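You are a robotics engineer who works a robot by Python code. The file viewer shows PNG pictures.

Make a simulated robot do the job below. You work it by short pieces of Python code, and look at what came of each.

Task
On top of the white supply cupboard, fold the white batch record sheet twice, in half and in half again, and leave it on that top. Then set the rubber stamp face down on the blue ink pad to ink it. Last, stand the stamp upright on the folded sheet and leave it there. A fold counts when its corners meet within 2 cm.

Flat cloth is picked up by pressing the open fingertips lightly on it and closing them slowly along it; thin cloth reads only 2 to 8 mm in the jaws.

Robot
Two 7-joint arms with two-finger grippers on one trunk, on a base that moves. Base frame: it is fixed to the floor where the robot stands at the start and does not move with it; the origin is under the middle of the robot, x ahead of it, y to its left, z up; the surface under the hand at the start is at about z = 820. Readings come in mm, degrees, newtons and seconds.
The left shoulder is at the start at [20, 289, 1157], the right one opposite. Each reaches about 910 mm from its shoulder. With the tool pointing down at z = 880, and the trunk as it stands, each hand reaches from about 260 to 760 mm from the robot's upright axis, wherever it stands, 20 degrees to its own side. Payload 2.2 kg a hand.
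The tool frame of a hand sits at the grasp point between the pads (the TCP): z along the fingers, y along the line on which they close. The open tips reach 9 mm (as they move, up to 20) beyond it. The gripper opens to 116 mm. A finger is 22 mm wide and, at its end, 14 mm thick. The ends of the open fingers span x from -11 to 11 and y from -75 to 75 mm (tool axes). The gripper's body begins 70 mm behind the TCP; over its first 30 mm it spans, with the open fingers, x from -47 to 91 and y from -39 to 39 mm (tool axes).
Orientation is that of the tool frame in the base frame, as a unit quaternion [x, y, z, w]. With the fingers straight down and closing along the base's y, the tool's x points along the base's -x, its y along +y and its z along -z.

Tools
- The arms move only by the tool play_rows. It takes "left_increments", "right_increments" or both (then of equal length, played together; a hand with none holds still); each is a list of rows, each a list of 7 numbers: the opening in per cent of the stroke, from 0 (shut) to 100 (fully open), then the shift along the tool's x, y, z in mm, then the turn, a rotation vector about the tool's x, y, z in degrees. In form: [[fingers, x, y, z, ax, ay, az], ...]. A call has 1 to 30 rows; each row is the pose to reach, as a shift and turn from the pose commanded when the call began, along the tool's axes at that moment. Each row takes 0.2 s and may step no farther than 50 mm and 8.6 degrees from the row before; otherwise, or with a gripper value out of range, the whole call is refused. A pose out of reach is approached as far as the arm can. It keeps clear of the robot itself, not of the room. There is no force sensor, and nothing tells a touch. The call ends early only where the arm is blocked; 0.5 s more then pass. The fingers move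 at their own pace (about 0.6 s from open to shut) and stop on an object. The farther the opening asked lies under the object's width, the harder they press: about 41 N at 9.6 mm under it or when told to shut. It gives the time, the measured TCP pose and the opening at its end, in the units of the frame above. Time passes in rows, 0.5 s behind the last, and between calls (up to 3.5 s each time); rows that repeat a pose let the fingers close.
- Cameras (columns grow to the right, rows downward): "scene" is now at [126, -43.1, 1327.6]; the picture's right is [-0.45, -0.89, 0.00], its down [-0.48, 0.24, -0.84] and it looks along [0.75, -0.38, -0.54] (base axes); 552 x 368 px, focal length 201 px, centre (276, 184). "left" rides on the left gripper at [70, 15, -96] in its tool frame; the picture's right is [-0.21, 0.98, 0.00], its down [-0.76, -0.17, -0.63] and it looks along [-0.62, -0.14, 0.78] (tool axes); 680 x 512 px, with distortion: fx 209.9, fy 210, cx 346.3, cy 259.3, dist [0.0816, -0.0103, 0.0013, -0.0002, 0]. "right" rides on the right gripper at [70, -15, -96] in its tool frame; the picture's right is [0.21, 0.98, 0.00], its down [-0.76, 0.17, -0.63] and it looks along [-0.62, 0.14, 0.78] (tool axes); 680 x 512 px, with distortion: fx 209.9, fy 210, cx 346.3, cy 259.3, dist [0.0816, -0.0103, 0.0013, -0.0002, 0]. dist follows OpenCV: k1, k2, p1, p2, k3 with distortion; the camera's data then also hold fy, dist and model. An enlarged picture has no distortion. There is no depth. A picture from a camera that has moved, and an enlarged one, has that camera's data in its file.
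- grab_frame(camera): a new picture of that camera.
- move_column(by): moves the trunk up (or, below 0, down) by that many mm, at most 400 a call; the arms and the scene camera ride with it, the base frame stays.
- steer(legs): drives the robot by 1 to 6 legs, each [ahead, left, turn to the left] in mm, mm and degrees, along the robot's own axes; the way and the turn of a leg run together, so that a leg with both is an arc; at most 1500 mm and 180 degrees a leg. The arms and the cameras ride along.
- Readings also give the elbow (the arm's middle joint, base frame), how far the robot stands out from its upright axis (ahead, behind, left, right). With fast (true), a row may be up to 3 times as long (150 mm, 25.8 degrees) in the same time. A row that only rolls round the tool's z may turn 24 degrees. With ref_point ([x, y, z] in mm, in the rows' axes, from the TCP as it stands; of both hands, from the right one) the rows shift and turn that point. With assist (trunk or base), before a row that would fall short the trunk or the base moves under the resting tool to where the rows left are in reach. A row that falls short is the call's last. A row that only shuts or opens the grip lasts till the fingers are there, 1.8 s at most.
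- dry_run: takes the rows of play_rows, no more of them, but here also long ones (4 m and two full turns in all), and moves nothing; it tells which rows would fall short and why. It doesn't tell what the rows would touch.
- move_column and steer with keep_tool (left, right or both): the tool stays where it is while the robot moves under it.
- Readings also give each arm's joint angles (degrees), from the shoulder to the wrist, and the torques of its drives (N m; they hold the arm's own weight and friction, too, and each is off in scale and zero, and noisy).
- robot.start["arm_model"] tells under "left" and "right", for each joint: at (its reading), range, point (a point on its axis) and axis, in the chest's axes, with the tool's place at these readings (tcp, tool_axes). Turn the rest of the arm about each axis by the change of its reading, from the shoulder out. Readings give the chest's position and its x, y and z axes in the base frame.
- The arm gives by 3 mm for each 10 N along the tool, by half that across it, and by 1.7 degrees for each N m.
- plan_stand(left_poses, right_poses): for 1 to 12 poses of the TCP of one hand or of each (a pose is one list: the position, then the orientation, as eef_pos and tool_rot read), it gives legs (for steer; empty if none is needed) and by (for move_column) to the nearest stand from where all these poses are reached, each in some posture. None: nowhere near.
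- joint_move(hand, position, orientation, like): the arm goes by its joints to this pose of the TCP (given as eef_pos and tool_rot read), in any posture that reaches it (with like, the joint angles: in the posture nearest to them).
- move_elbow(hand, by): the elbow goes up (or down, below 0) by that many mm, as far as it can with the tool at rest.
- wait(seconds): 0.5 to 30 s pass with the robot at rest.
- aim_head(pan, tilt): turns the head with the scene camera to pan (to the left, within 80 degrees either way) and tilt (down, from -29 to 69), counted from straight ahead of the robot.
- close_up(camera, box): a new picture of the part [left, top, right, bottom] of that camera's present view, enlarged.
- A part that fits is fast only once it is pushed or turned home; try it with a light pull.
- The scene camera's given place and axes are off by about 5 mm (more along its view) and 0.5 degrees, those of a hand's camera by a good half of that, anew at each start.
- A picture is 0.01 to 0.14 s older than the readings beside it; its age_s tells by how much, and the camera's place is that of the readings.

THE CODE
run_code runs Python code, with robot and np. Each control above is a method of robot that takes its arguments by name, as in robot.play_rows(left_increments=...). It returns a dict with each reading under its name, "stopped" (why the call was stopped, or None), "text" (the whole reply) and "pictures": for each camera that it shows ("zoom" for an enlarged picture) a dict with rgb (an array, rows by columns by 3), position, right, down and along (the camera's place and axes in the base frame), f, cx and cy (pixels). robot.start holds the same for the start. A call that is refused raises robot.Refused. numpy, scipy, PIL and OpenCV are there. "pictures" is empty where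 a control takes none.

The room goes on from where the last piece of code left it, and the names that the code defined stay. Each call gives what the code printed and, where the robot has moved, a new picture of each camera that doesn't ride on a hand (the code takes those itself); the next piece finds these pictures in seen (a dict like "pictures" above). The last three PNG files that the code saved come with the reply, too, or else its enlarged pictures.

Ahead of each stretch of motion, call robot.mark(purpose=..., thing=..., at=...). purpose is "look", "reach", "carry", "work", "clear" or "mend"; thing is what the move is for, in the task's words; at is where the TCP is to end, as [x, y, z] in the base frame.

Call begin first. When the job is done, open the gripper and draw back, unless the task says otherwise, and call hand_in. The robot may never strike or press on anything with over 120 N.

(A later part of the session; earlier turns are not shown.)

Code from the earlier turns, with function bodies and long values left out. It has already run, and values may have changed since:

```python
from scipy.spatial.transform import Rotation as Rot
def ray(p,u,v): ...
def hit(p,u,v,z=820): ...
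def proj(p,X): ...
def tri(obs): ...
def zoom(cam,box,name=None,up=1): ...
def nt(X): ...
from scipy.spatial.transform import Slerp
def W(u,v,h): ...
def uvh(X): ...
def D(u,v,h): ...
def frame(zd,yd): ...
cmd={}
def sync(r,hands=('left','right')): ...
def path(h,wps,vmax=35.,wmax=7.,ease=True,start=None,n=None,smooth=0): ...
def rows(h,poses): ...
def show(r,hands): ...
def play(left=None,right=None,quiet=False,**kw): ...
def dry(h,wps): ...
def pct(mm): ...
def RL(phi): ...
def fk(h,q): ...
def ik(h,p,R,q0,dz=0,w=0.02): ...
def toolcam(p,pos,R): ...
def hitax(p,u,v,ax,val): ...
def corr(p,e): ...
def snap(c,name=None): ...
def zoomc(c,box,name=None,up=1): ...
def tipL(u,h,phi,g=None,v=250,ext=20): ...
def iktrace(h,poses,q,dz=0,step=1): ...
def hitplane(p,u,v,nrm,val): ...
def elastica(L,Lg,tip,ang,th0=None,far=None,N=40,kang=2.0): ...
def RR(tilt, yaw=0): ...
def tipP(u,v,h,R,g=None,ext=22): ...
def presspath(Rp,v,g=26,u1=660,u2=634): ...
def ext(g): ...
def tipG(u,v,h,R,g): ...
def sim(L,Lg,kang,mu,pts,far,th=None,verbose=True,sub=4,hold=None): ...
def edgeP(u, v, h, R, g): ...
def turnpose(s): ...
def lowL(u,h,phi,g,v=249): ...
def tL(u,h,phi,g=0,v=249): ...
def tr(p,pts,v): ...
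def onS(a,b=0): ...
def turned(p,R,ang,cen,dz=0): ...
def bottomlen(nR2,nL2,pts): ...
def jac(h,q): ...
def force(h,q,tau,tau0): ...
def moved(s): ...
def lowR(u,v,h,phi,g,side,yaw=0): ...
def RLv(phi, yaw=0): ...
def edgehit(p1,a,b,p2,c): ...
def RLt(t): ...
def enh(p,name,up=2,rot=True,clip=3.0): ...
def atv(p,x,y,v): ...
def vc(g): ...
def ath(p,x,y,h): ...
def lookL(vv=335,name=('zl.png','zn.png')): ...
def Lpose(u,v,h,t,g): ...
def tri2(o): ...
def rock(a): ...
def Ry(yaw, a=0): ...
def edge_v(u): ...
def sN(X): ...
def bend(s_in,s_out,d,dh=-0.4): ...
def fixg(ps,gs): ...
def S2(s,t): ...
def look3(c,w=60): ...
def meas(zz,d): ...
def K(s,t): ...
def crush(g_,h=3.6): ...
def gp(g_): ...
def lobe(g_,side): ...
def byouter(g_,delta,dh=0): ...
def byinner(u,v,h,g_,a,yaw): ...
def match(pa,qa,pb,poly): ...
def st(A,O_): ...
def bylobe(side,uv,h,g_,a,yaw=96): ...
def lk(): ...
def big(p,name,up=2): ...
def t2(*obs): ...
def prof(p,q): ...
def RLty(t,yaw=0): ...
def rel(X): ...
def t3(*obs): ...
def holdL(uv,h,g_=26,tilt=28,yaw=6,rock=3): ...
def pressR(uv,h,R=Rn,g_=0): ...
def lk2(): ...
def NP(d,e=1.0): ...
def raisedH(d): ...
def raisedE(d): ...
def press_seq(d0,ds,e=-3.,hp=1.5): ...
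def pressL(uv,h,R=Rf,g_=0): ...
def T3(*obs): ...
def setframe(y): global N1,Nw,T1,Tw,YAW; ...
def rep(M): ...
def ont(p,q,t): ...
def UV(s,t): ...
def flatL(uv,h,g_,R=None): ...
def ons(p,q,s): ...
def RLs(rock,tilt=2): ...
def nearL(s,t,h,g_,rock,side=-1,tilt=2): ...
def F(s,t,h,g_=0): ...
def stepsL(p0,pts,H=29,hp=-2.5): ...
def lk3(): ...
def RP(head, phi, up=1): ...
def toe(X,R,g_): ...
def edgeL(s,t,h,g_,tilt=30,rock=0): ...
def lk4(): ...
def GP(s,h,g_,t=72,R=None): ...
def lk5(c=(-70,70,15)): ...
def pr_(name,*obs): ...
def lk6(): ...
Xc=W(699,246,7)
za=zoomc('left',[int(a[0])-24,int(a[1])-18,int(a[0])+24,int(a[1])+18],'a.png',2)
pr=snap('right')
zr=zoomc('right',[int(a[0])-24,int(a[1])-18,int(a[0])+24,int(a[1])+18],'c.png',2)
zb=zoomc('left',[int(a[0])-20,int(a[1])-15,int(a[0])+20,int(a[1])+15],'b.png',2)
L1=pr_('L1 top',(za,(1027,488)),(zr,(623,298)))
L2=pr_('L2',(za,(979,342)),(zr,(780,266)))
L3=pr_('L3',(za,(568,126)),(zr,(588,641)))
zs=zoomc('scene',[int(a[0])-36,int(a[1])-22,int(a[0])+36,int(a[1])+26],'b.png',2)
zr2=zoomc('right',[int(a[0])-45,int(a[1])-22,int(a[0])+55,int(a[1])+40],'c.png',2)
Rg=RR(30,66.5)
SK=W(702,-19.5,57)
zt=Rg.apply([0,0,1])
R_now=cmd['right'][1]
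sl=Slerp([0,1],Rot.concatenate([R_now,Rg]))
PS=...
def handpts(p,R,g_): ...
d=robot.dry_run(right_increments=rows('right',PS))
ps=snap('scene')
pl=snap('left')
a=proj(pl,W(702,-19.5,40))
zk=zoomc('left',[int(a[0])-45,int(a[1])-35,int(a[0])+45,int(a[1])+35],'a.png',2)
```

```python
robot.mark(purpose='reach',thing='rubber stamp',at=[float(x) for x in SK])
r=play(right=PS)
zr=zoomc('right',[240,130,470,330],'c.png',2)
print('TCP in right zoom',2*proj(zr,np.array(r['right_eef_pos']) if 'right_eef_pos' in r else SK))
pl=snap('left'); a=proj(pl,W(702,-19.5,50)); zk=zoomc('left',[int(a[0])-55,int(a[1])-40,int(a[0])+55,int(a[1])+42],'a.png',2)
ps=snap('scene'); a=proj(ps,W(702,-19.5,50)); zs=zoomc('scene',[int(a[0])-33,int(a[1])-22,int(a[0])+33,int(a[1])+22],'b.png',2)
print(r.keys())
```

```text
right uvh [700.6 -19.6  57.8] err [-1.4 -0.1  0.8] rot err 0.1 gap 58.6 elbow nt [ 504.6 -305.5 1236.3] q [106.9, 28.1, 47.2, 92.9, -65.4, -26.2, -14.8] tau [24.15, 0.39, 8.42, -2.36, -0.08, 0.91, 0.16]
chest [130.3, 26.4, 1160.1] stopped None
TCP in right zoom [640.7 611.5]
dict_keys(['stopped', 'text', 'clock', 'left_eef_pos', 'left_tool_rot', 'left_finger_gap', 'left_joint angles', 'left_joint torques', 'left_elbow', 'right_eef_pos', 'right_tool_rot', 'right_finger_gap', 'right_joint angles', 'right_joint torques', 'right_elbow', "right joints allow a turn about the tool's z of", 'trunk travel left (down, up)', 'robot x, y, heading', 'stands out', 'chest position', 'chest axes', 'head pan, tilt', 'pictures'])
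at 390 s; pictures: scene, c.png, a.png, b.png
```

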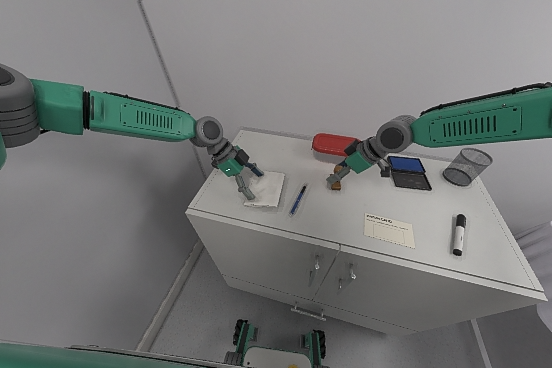

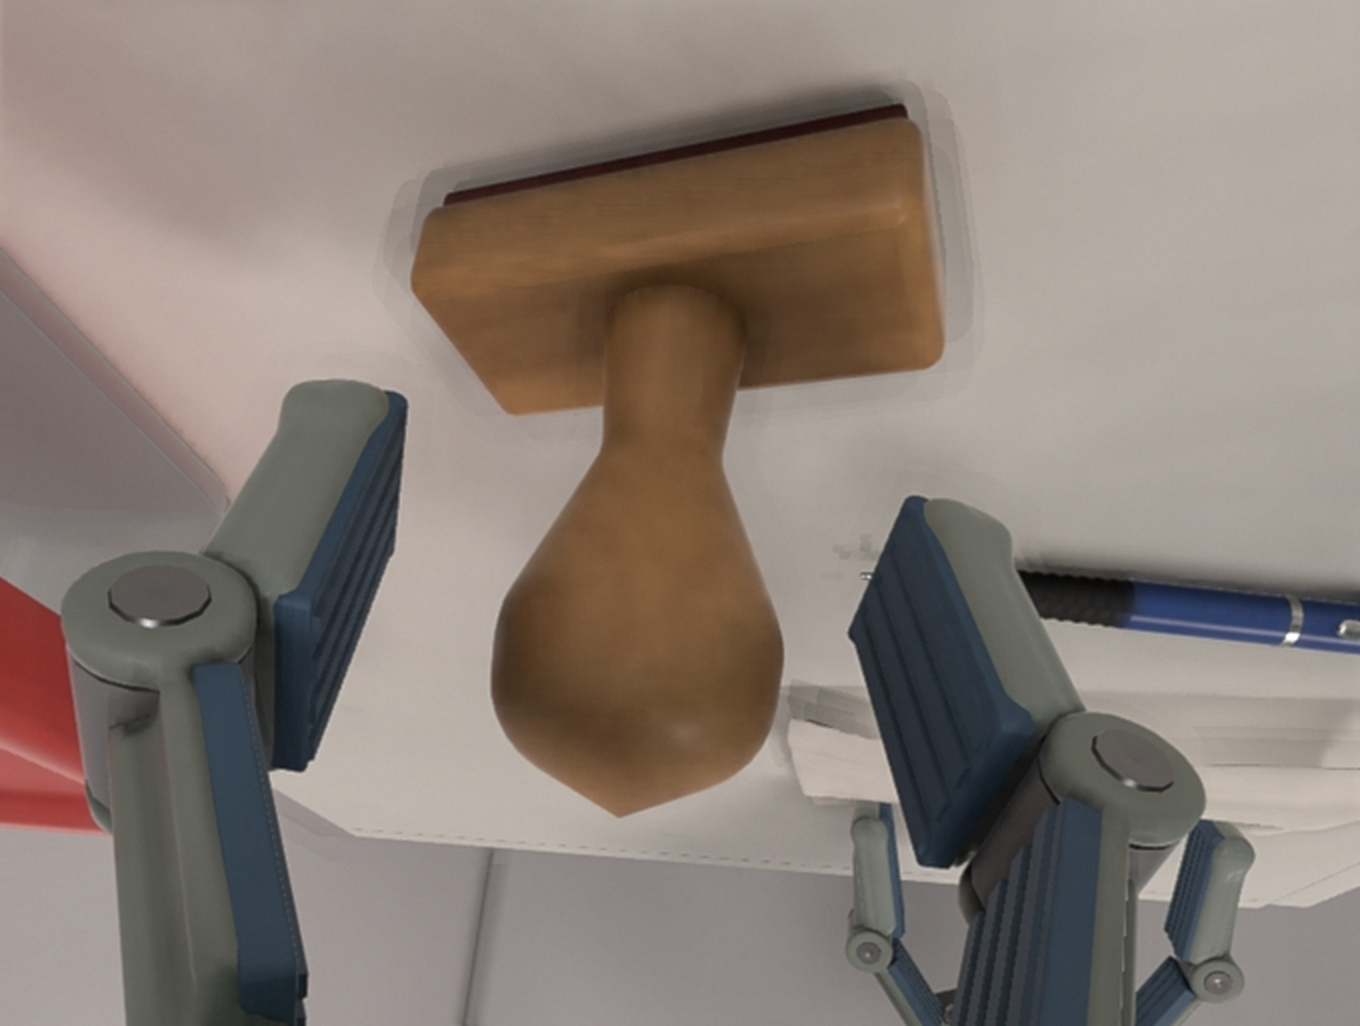

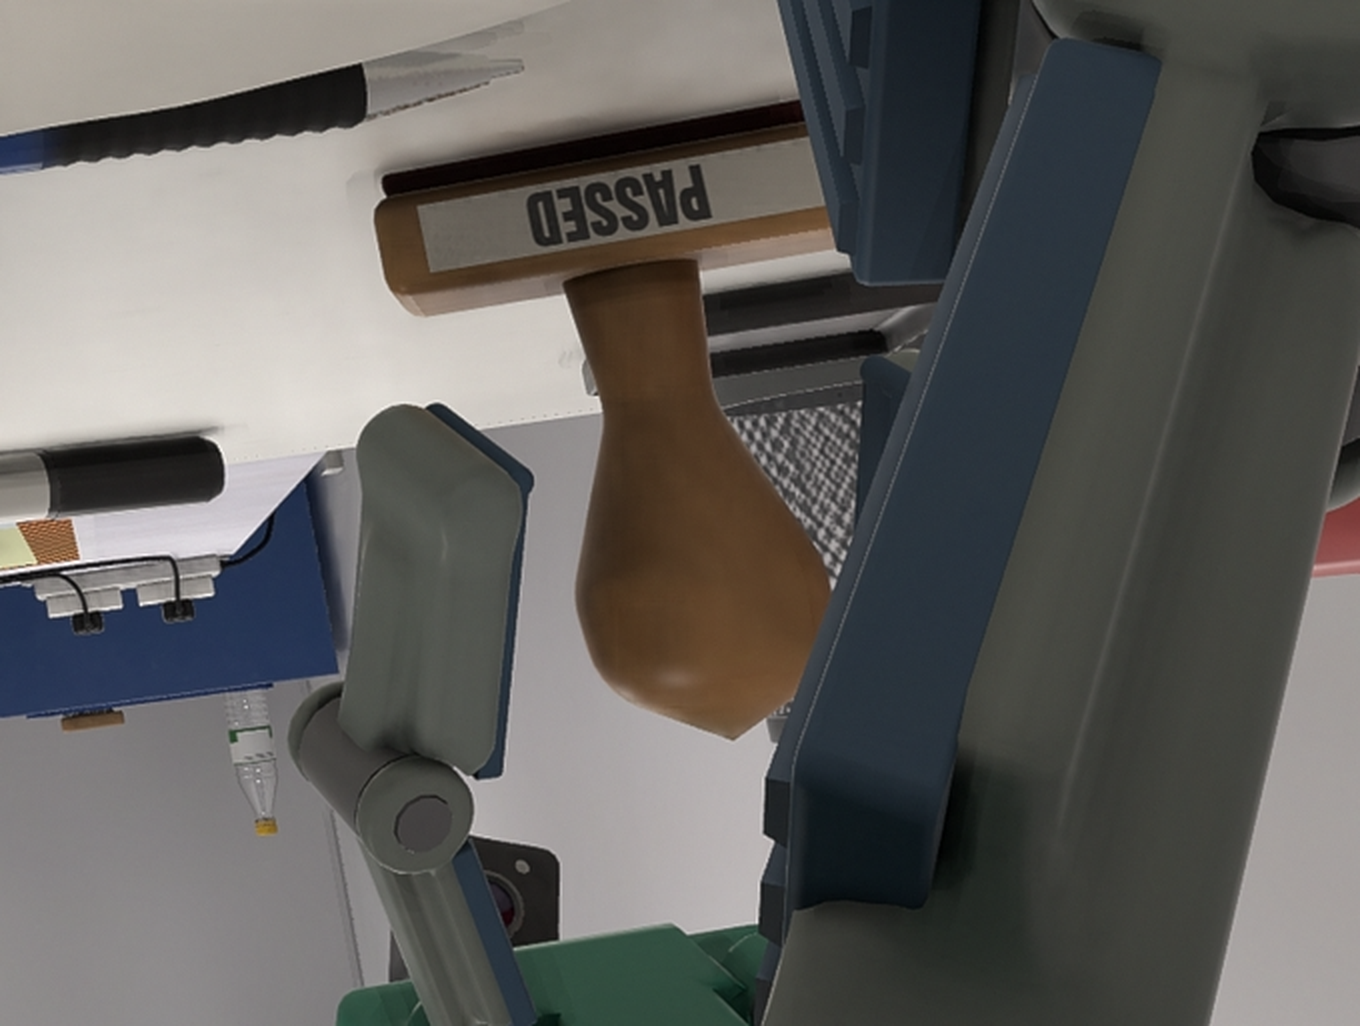

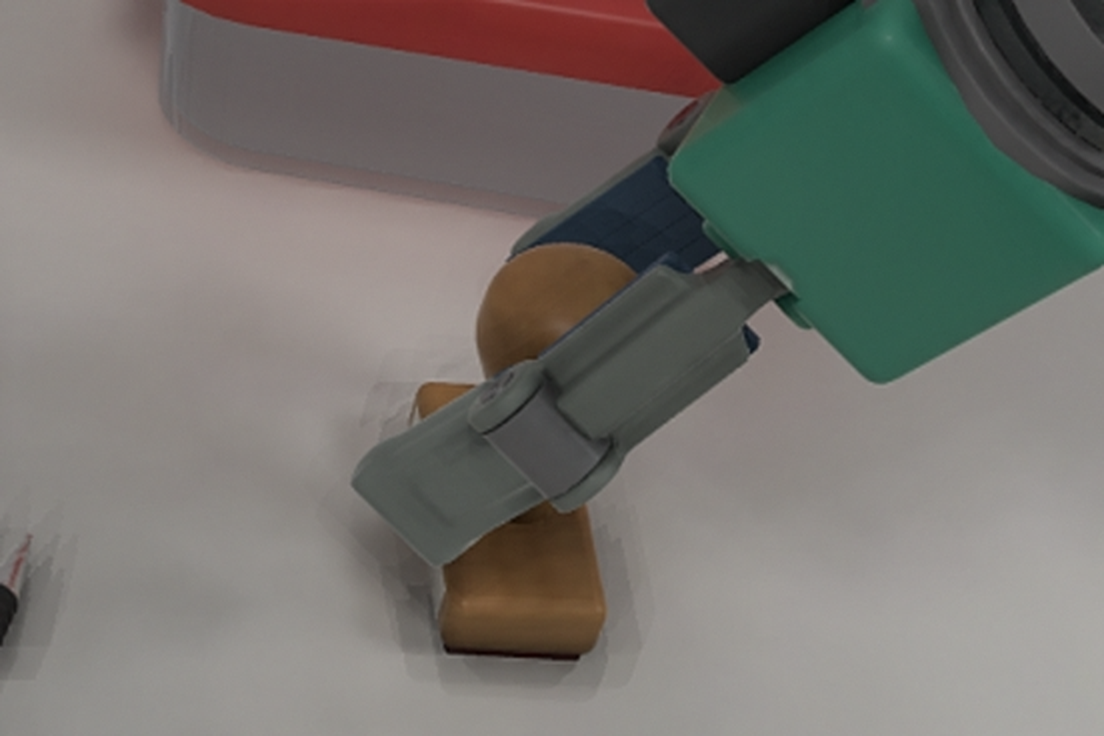

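```python
P=[(SK,Rg,g_) for g_ in (38,27,18,8,8,8)]
robot.mark(purpose='reach',thing='rubber stamp',at=[float(x) for x in SK])
r=play(right=P)
zr=zoomc('right',[240,130,470,330],'c.png',2)
pl=snap('left'); a=proj(pl,W(702,-19.5,50)); zk=zoomc('left',[int(a[0])-55,int(a[1])-40,int(a[0])+55,int(a[1])+42],'a.png',2)
ps=snap('scene'); a=proj(ps,W(815,-269,10)); zs=zoomc('scene',[int(a[0])-36,int(a[1])-24,int(a[0])+36,int(a[1])+24],'b.png',2)
```

```text
right uvh [702.9 -19.7  57. ] err [ 0.9 -0.2  0. ] rot err 0.1 gap 17.7 elbow nt [ 505.9 -303.2 1239.8] q [107.1, 28.2, 47.0, 93.3, -65.6, -25.9, -14.7] tau [23.65, -0.65, 8.62, -2.79, -0.08, 0.92, 0.08]
chest [130.3, 26.4, 1160.1] stopped None
at 392 s; pictures: scene, c.png, a.png, b.png
```

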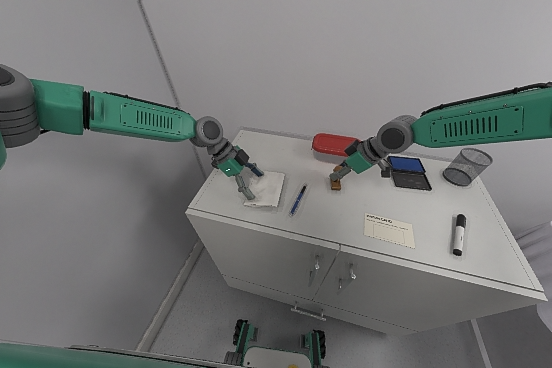

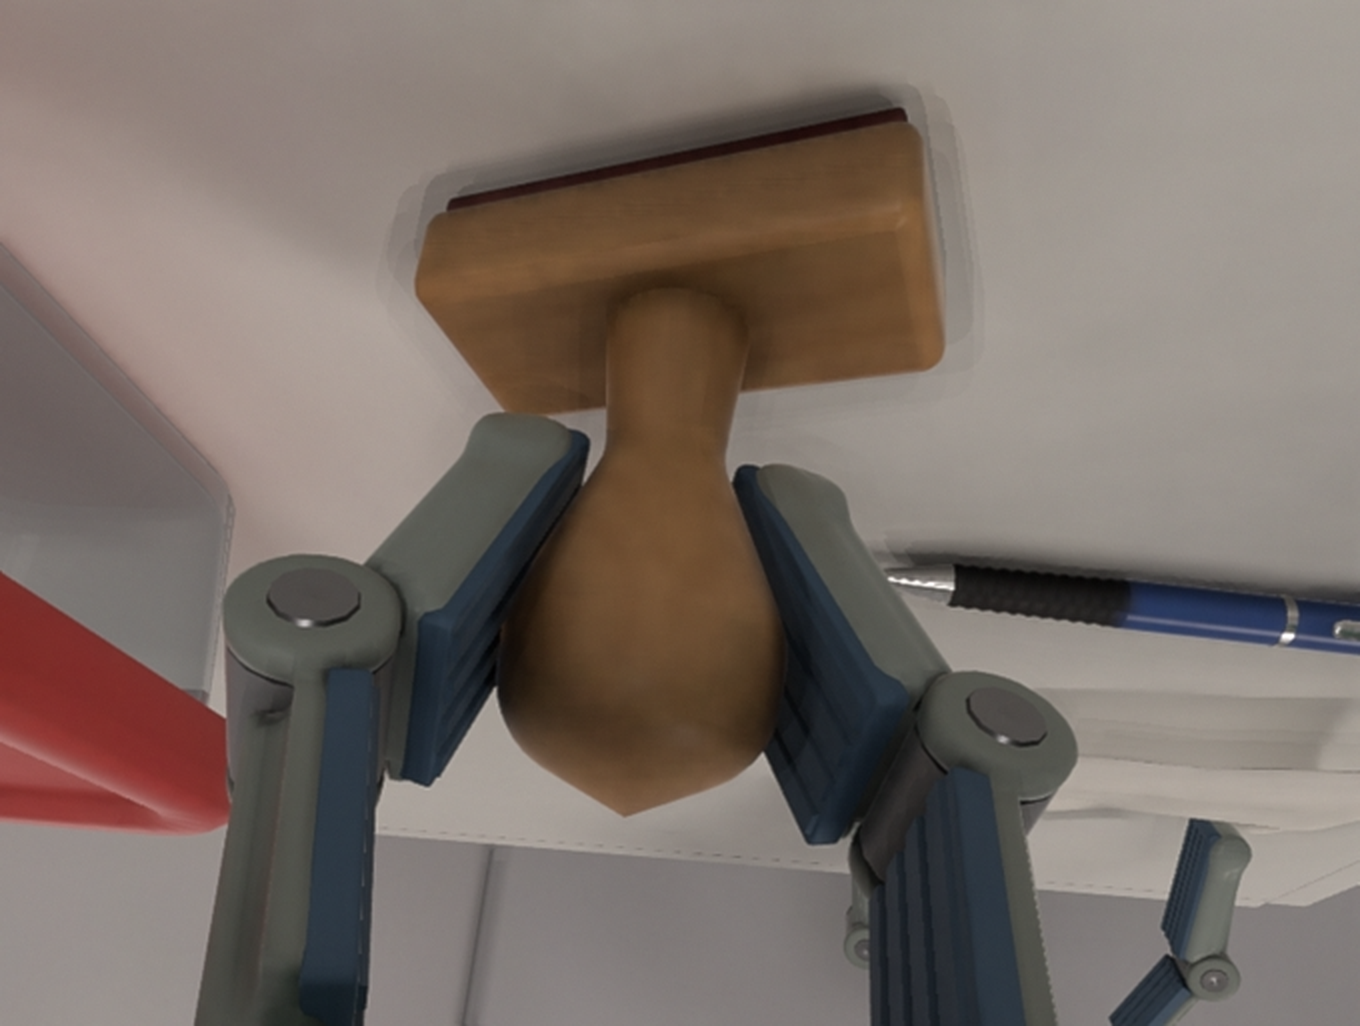

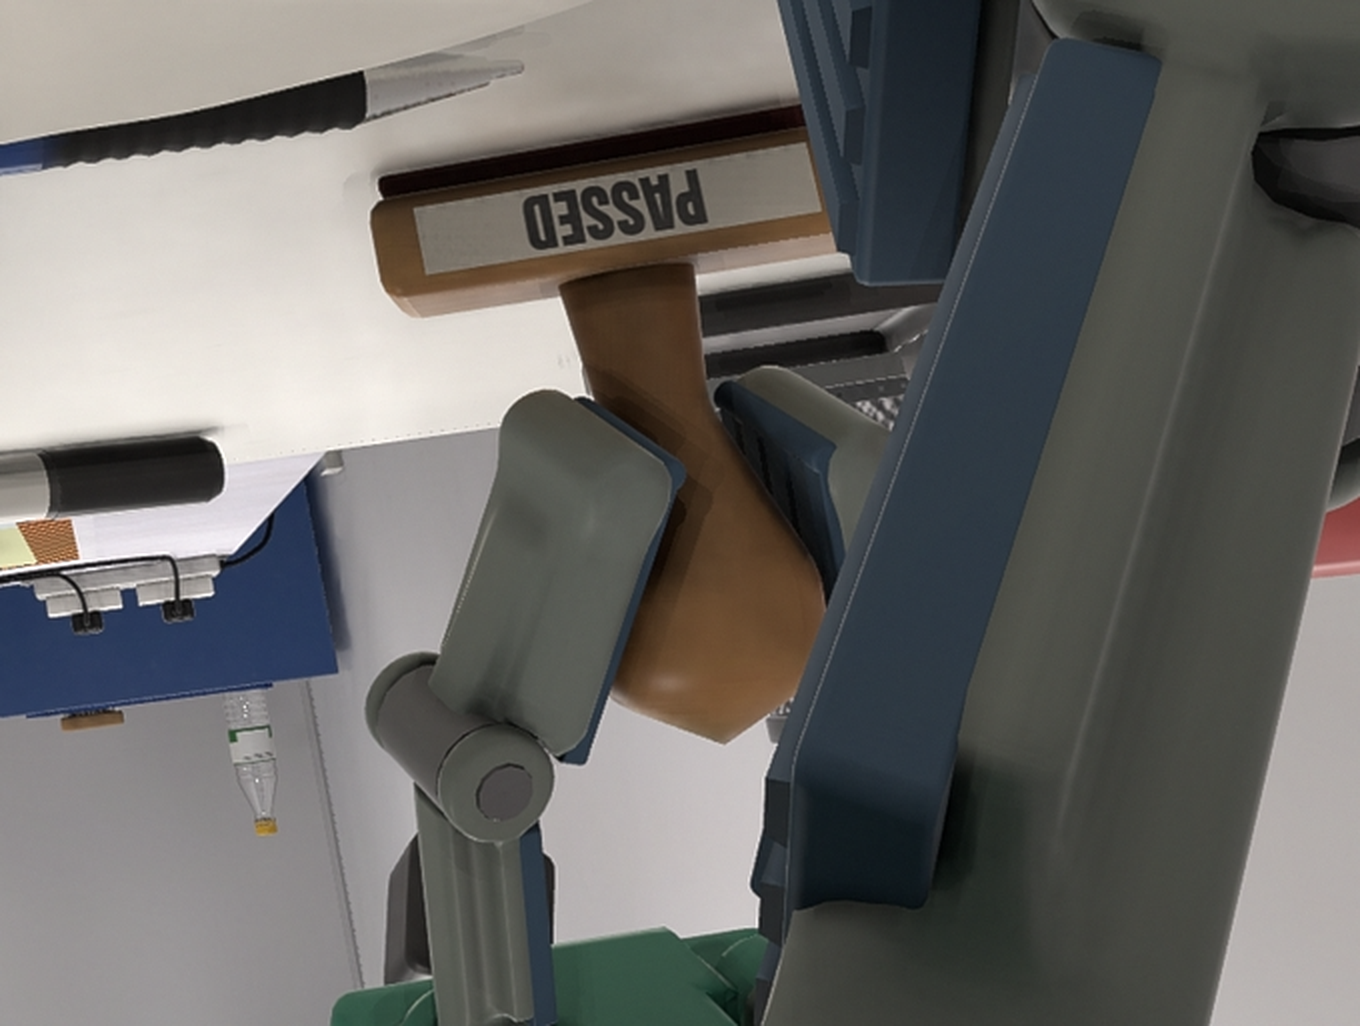

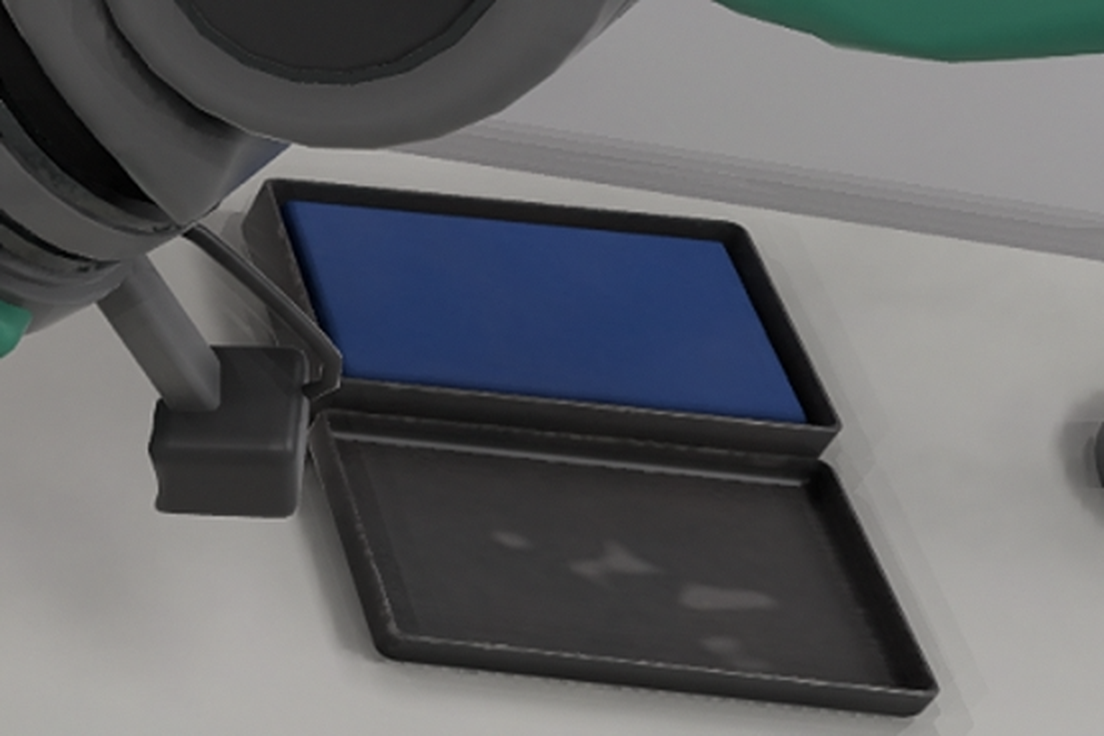

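```python
zpad=zs; zgrip=zr; grip_pose=(np.array(r['right_eef_pos']),Rot.from_quat(r['right_tool_rot']))
rim=[(270,179),(738,221),(839,429)]
for h in (10,13,16): print(h,[np.round(ath(zpad,x/2,y/2,h),1).tolist() for x,y in rim])
print('lid bottom',np.round(ath(zpad,915/2,716/2,1.7),1),np.round(ath(zpad,390/2,660/2,1.7),1))
print('box right end',np.round(ath(ps,364,146,65),0),np.round(ath(ps,360,157,65),0),'cup',np.round(ath(ps,457,177,1.7),0))
Rk=RR(30,-20)
sl=Slerp([0,1],Rot.concatenate([Rg,Rk]))
PC=path('right',[(W(702,-24,88),sl(0.02),8),(W(730,-140,108),sl(0.48),8),(W(800,-245,110),sl(0.9),8),(W(836,-268,100),Rk,8)],vmax=32,wmax=7.5,smooth=2)
print(len(PC))
d=robot.dry_run(right_increments=rows('right',PC+[(W(841,-269,60),Rk,8)])); print(d['text'][:300])
iktrace('right',PC+[(W(841,-269,60),Rk,8)],np.array([107.1, 28.2, 47.0, 93.3, -65.6, -25.9, -14.7]),step=3)
print([np.round(uvh(p[0])).tolist() for p in PC])
```

```text
10 [[874.7, -215.7, 10.0], [879.8, -323.4, 10.0], [808.1, -326.0, 10.0]]
13 [[870.7, -213.9, 13.0], [875.8, -320.9, 13.0], [804.5, -323.5, 13.0]]
16 [[866.7, -212.0, 16.0], [871.8, -318.3, 16.0], [800.9, -320.9, 16.0]]
lid bottom [ 728.9 -323.1    1.7] [ 724.4 -217.9    1.7]
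box right end [ 840. -106.   65.] [776. -88.  65.] cup [ 812. -431.    2.]
14
every row is in reach
0 [108.1  29.1  48.   92.8 -64.1 -28.1 -15.4] 0.0 [ 503.5 -309.4 1239.4]
3 [119.8  27.3  34.1  98.6 -69.1 -19.7   9.8] 0.0 [ 483.7 -307.1 1299.8]
6 [129.6  16.3  14.2 100.8 -67.7  -7.7  36.5] 0.0 [ 464.9 -252.9 1358.1]
9 [128.9  10.6   5.3  94.  -59.   -9.   50.4] 0.0 [ 468.6 -221.4 1357.9]
12 [122.5  10.    3.7  79.9 -51.  -19.5  58.5] 0.0 [ 488.8 -215.5 1323.7]
14 [114.7  10.1   4.   71.7 -50.1 -19.9  59.1] 0.0 [ 508.2 -213.1 1279. ]
[[703.0, -25.0, 71.0], [705.0, -35.0, 84.0], [709.0, -53.0, 92.0], [714.0, -74.0, 97.0], [719.0, -96.0, 100.0], [725.0, -117.0, 104.0], [733.0, -139.0, 107.0], [745.0, -161.0, 108.0], [758.0, -183.0, 109.0], [773.0, -204.0, 109.0], [788.0, -225.0, 109.0], [805.0, -244.0, 107.0], [821.0, -258.0, 104.0], [836.0, -268.0, 100.0]]
at 392 s; pictures: scene
```

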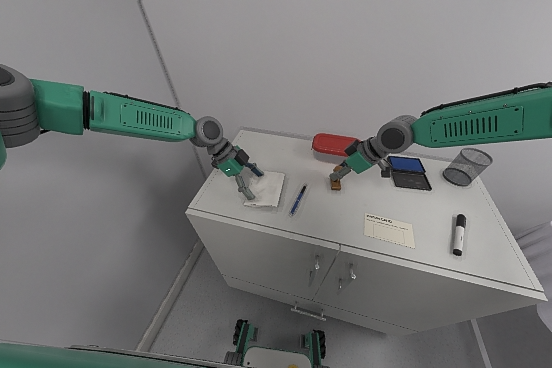

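```python
PC=path('right',[(W(702,-22,92),sl(0.02),8),(W(720,-145,110),sl(0.48),8),(W(795,-245,110),sl(0.88),8),(W(838,-268,98),Rk,8)],vmax=32,wmax=7.5,smooth=1)
d=robot.dry_run(right_increments=rows('right',PC)); print(len(PC),d['text'][:200])
robot.mark(purpose='carry',thing='rubber stamp',at=[float(x) for x in W(838,-268,66)])
r=play(right=PC)
print('left',np.round(uvh(np.array(r['left_eef_pos'])),1))
zr=zoomc('right',[240,130,470,330],'c.png',2)
zr2=zoomc('right',[230,60,480,250],'a.png',2)
ps=snap('scene'); a=proj(ps,W(830,-269,25)); zs=zoomc('scene',[int(a[0])-36,int(a[1])-24,int(a[0])+36,int(a[1])+24],'b.png',2)
```

```text
15 every row is in reach
right uvh [ 837.5 -266.3   98.6] err [-0.5  1.7  0.6] rot err 0.4 gap 17.7 elbow nt [ 493.4 -233.8 1315. ] q [120.2, 13.7, 8.4, 76.1, -58.2, -24.2, 63.0] tau [26.04, -1.98, 1.8, -7.42, -0.33, 0.45, 0.1]
chest [130.3, 25.9, 1159.8] stopped None
left [632.5 236.   28.8]
at 396 s; pictures: scene, c.png, a.png, b.png
```

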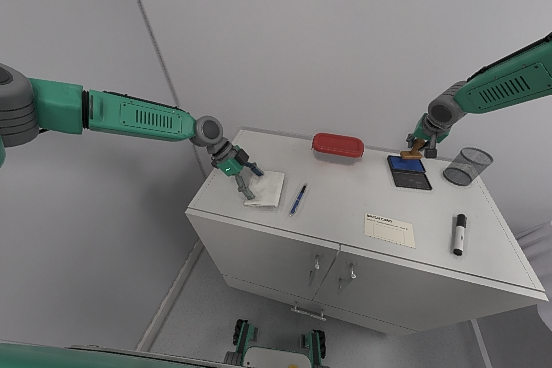

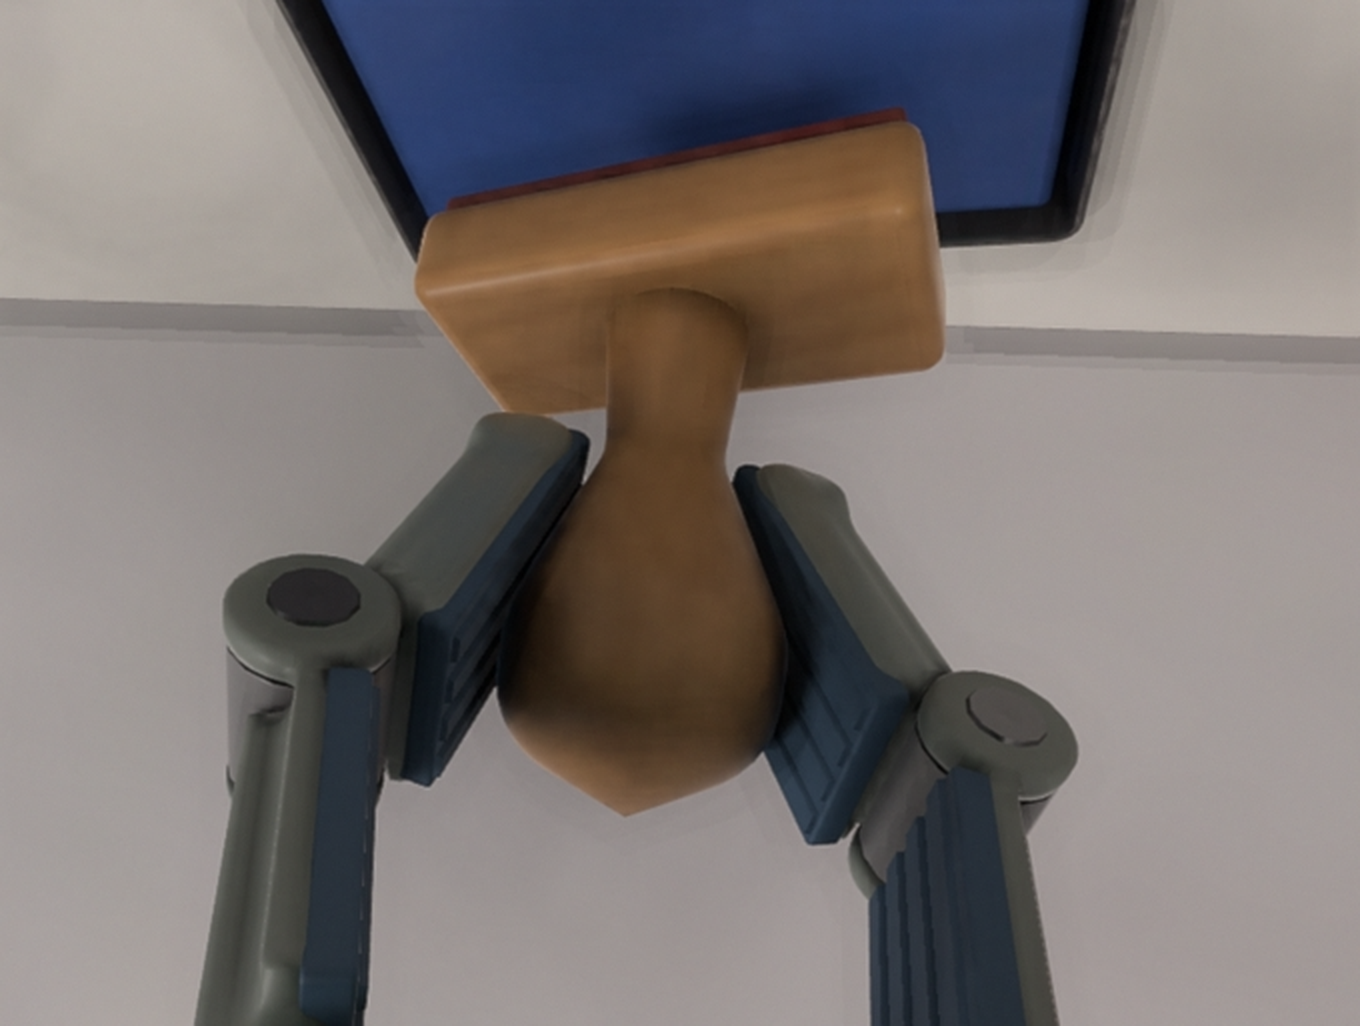

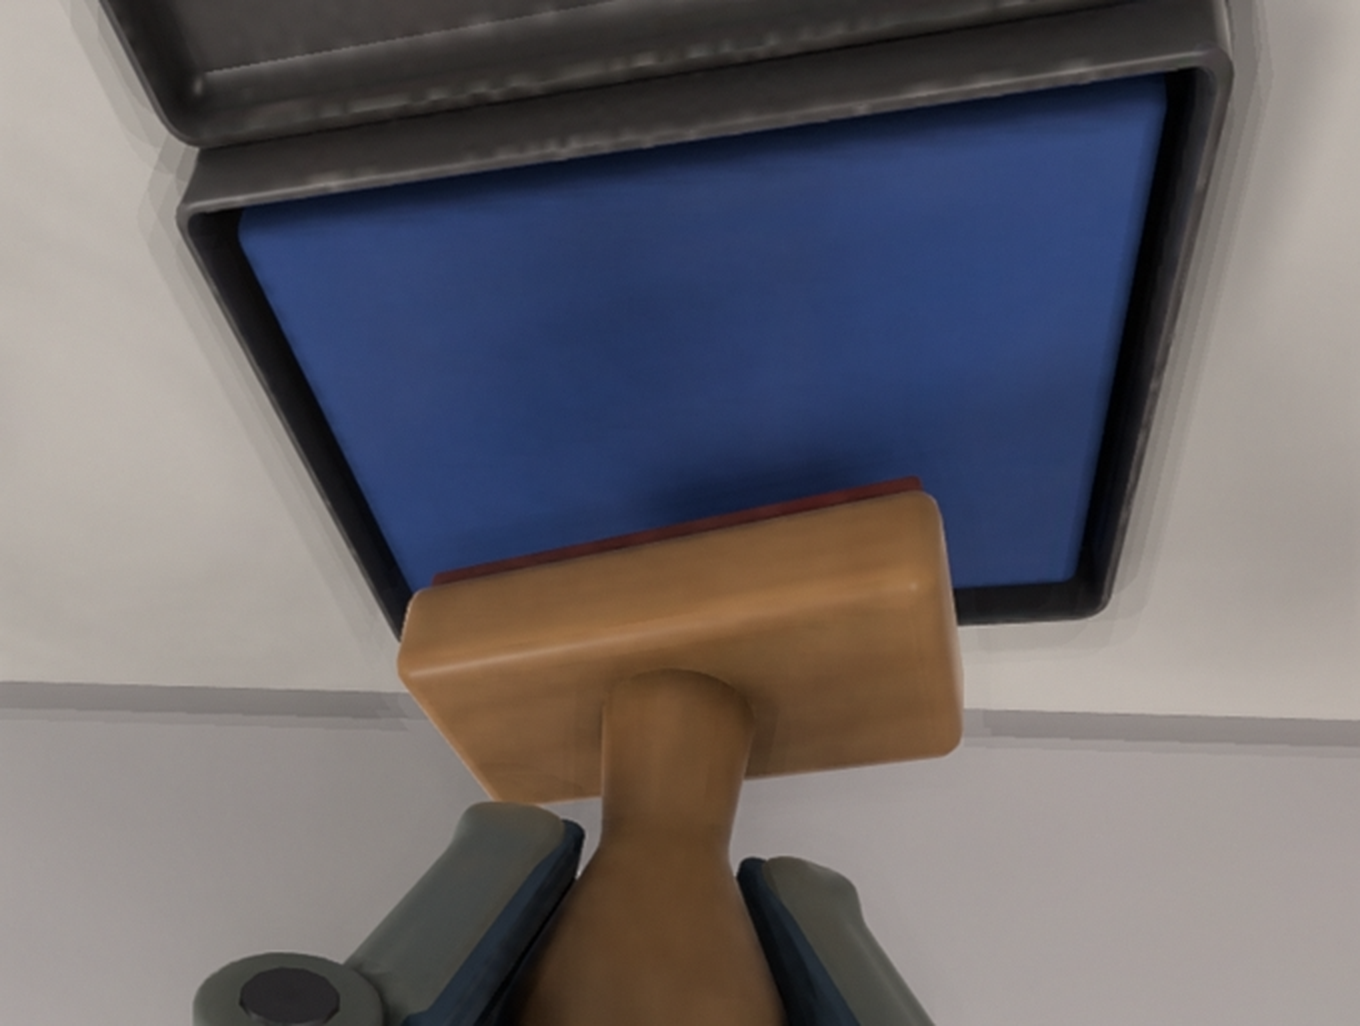

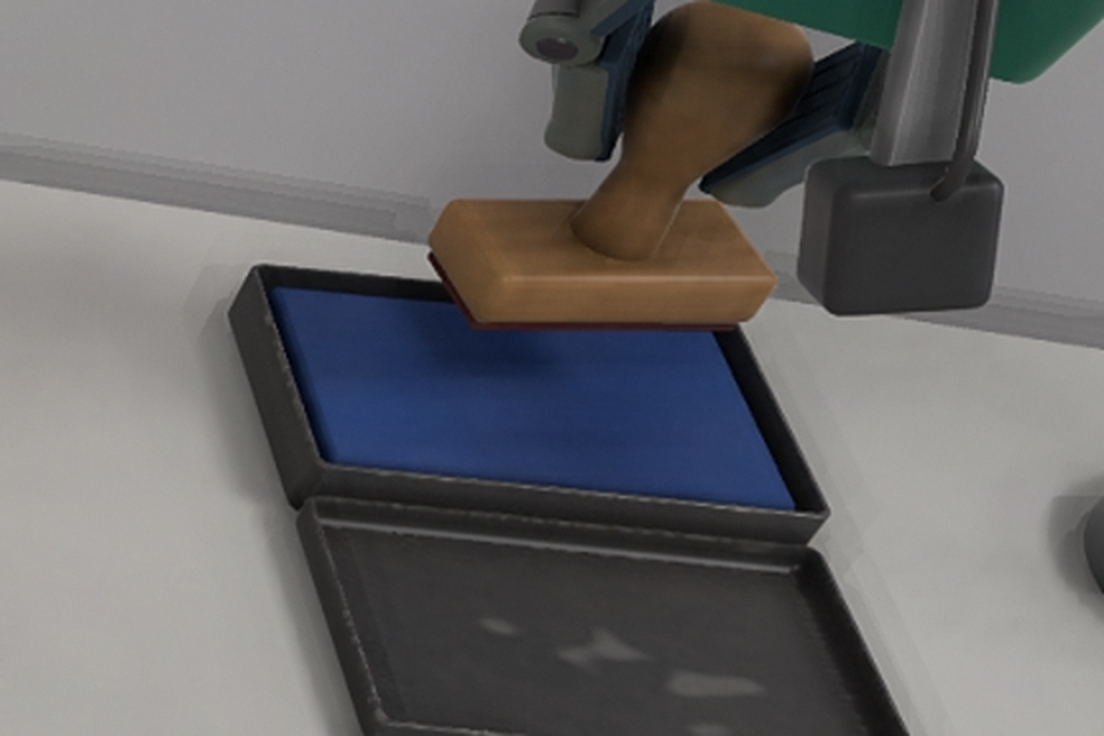

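```python
a1=pr_('rim far-left',(zs,(257,265)),(zr2,(1103,612)))
a2=pr_('rim near-left',(zs,(322,463)),(zr2,(1224,58)))
a3=pr_('rim near-right',(zs,(828,513)),(zr2,(183,214)))
b1=pr_('blue far-left',(zs,(272,288)),(zr2,(1074,580)))
# scale check: heights from the known plane of the top: tray's bottom corners
print('tray bottom far-left (scene)',np.round(ath(zs,229/2,317/2,1.7),1),' near-left',np.round(ath(zs,297/2,510/2,1.7),1))
print('tray bottom near-right (right cam)',np.round(ath(zr2,200/2,148/2,1.7),1))
for h in (9,11,13,15): print(h,'rim near-right',np.round(ath(zr2,183/2,214/2,h),1),'near-left',np.round(ath(zr2,1224/2,58/2,h),1),'far-left',np.round(ath(zr2,1103/2,612/2,h),1),'blue fl',np.round(ath(zr2,1074/2,580/2,h),1),'blue nr',np.round(ath(zr2,238/2,235/2,h),1))
f1=pr_('stamp face near-left',(zs,(473,329)),(zr2,(918,477)))
f2=pr_('stamp face near-right',(zs,(738,328)),(zr2,(435,574)))
print(uvh(np.array(r['right_eef_pos'])))
```

```text
rim far-left [ 868.7 -212.2   16.1] [1.2 1.2]
rim near-left [ 801.  -215.1   14. ] [0.9 0.9]
rim near-right [ 807.5 -325.1   11.3] [0. 0.]
blue far-left [ 866.  -216.6   12.2] [1.4 1.4]
tray bottom far-left (scene) [ 864.3 -210.7    1.7]  near-left [ 797.  -214.4    1.7]
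tray bottom near-right (right cam) [ 806.2 -324.8    1.7]
9 rim near-right [ 808.9 -326.5    9. ] near-left [ 804.6 -213.4    9. ] far-left [ 878.1 -210.     9. ] blue fl [ 871.3 -215.4    9. ] blue nr [ 811.8 -320.9    9. ]
11 rim near-right [ 807.7 -325.3   11. ] near-left [ 803.5 -213.9   11. ] far-left [ 875.9 -210.5   11. ] blue fl [ 869.3 -215.8   11. ] blue nr [ 810.6 -319.8   11. ]
13 rim near-right [ 806.5 -324.1   13. ] near-left [ 802.4 -214.3   13. ] far-left [ 873.8 -211.    13. ] blue fl [ 867.2 -216.3   13. ] blue nr [ 809.4 -318.7   13. ]
15 rim near-right [ 805.4 -322.9   15. ] near-left [ 801.3 -214.8   15. ] far-left [ 871.6 -211.5   15. ] blue fl [ 865.1 -216.7   15. ] blue nr [ 808.2 -317.6   15. ]
stamp face near-left [ 823.2 -240.9   39.4] [1. 1.]
stamp face near-right [ 834.6 -299.    39.2] [0.9 0.9]
[ 837.5 -266.3   98.6]
at 396 s; pictures: none, as the robot has not moved
```

```python
P=[(W(838,-268,h),Rk,8) for h in (90,78,70,66,63,61,61,61)]
robot.mark(purpose='work',thing='rubber stamp on the blue ink pad',at=[float(x) for x in P[-1][0]])
r=play(right=P)
zr=zoomc('right',[240,130,470,330],'c.png',2)
zr2=zoomc('right',[230,60,480,250],'a.png',2)
ps=snap('scene'); a=proj(ps,W(835,-269,20)); zs=zoomc('scene',[int(a[0])-27,int(a[1])-18,int(a[0])+27,int(a[1])+18],'b.png',2)
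```

```text
right uvh [ 838.8 -267.2   71.2] err [ 0.8  0.8 10.2] rot err 0.4 gap 17.7 elbow nt [ 504.3 -227.3 1292.9] q [116.5, 12.6, 7.1, 74.2, -58.9, -21.3, 65.0] tau [14.99, -0.8, 1.42, -1.98, 0.31, -0.03, 0.0]
chest [127.1, 27.9, 1160.2] stopped None
at 398 s; pictures: scene, c.png, a.png, b.png
```

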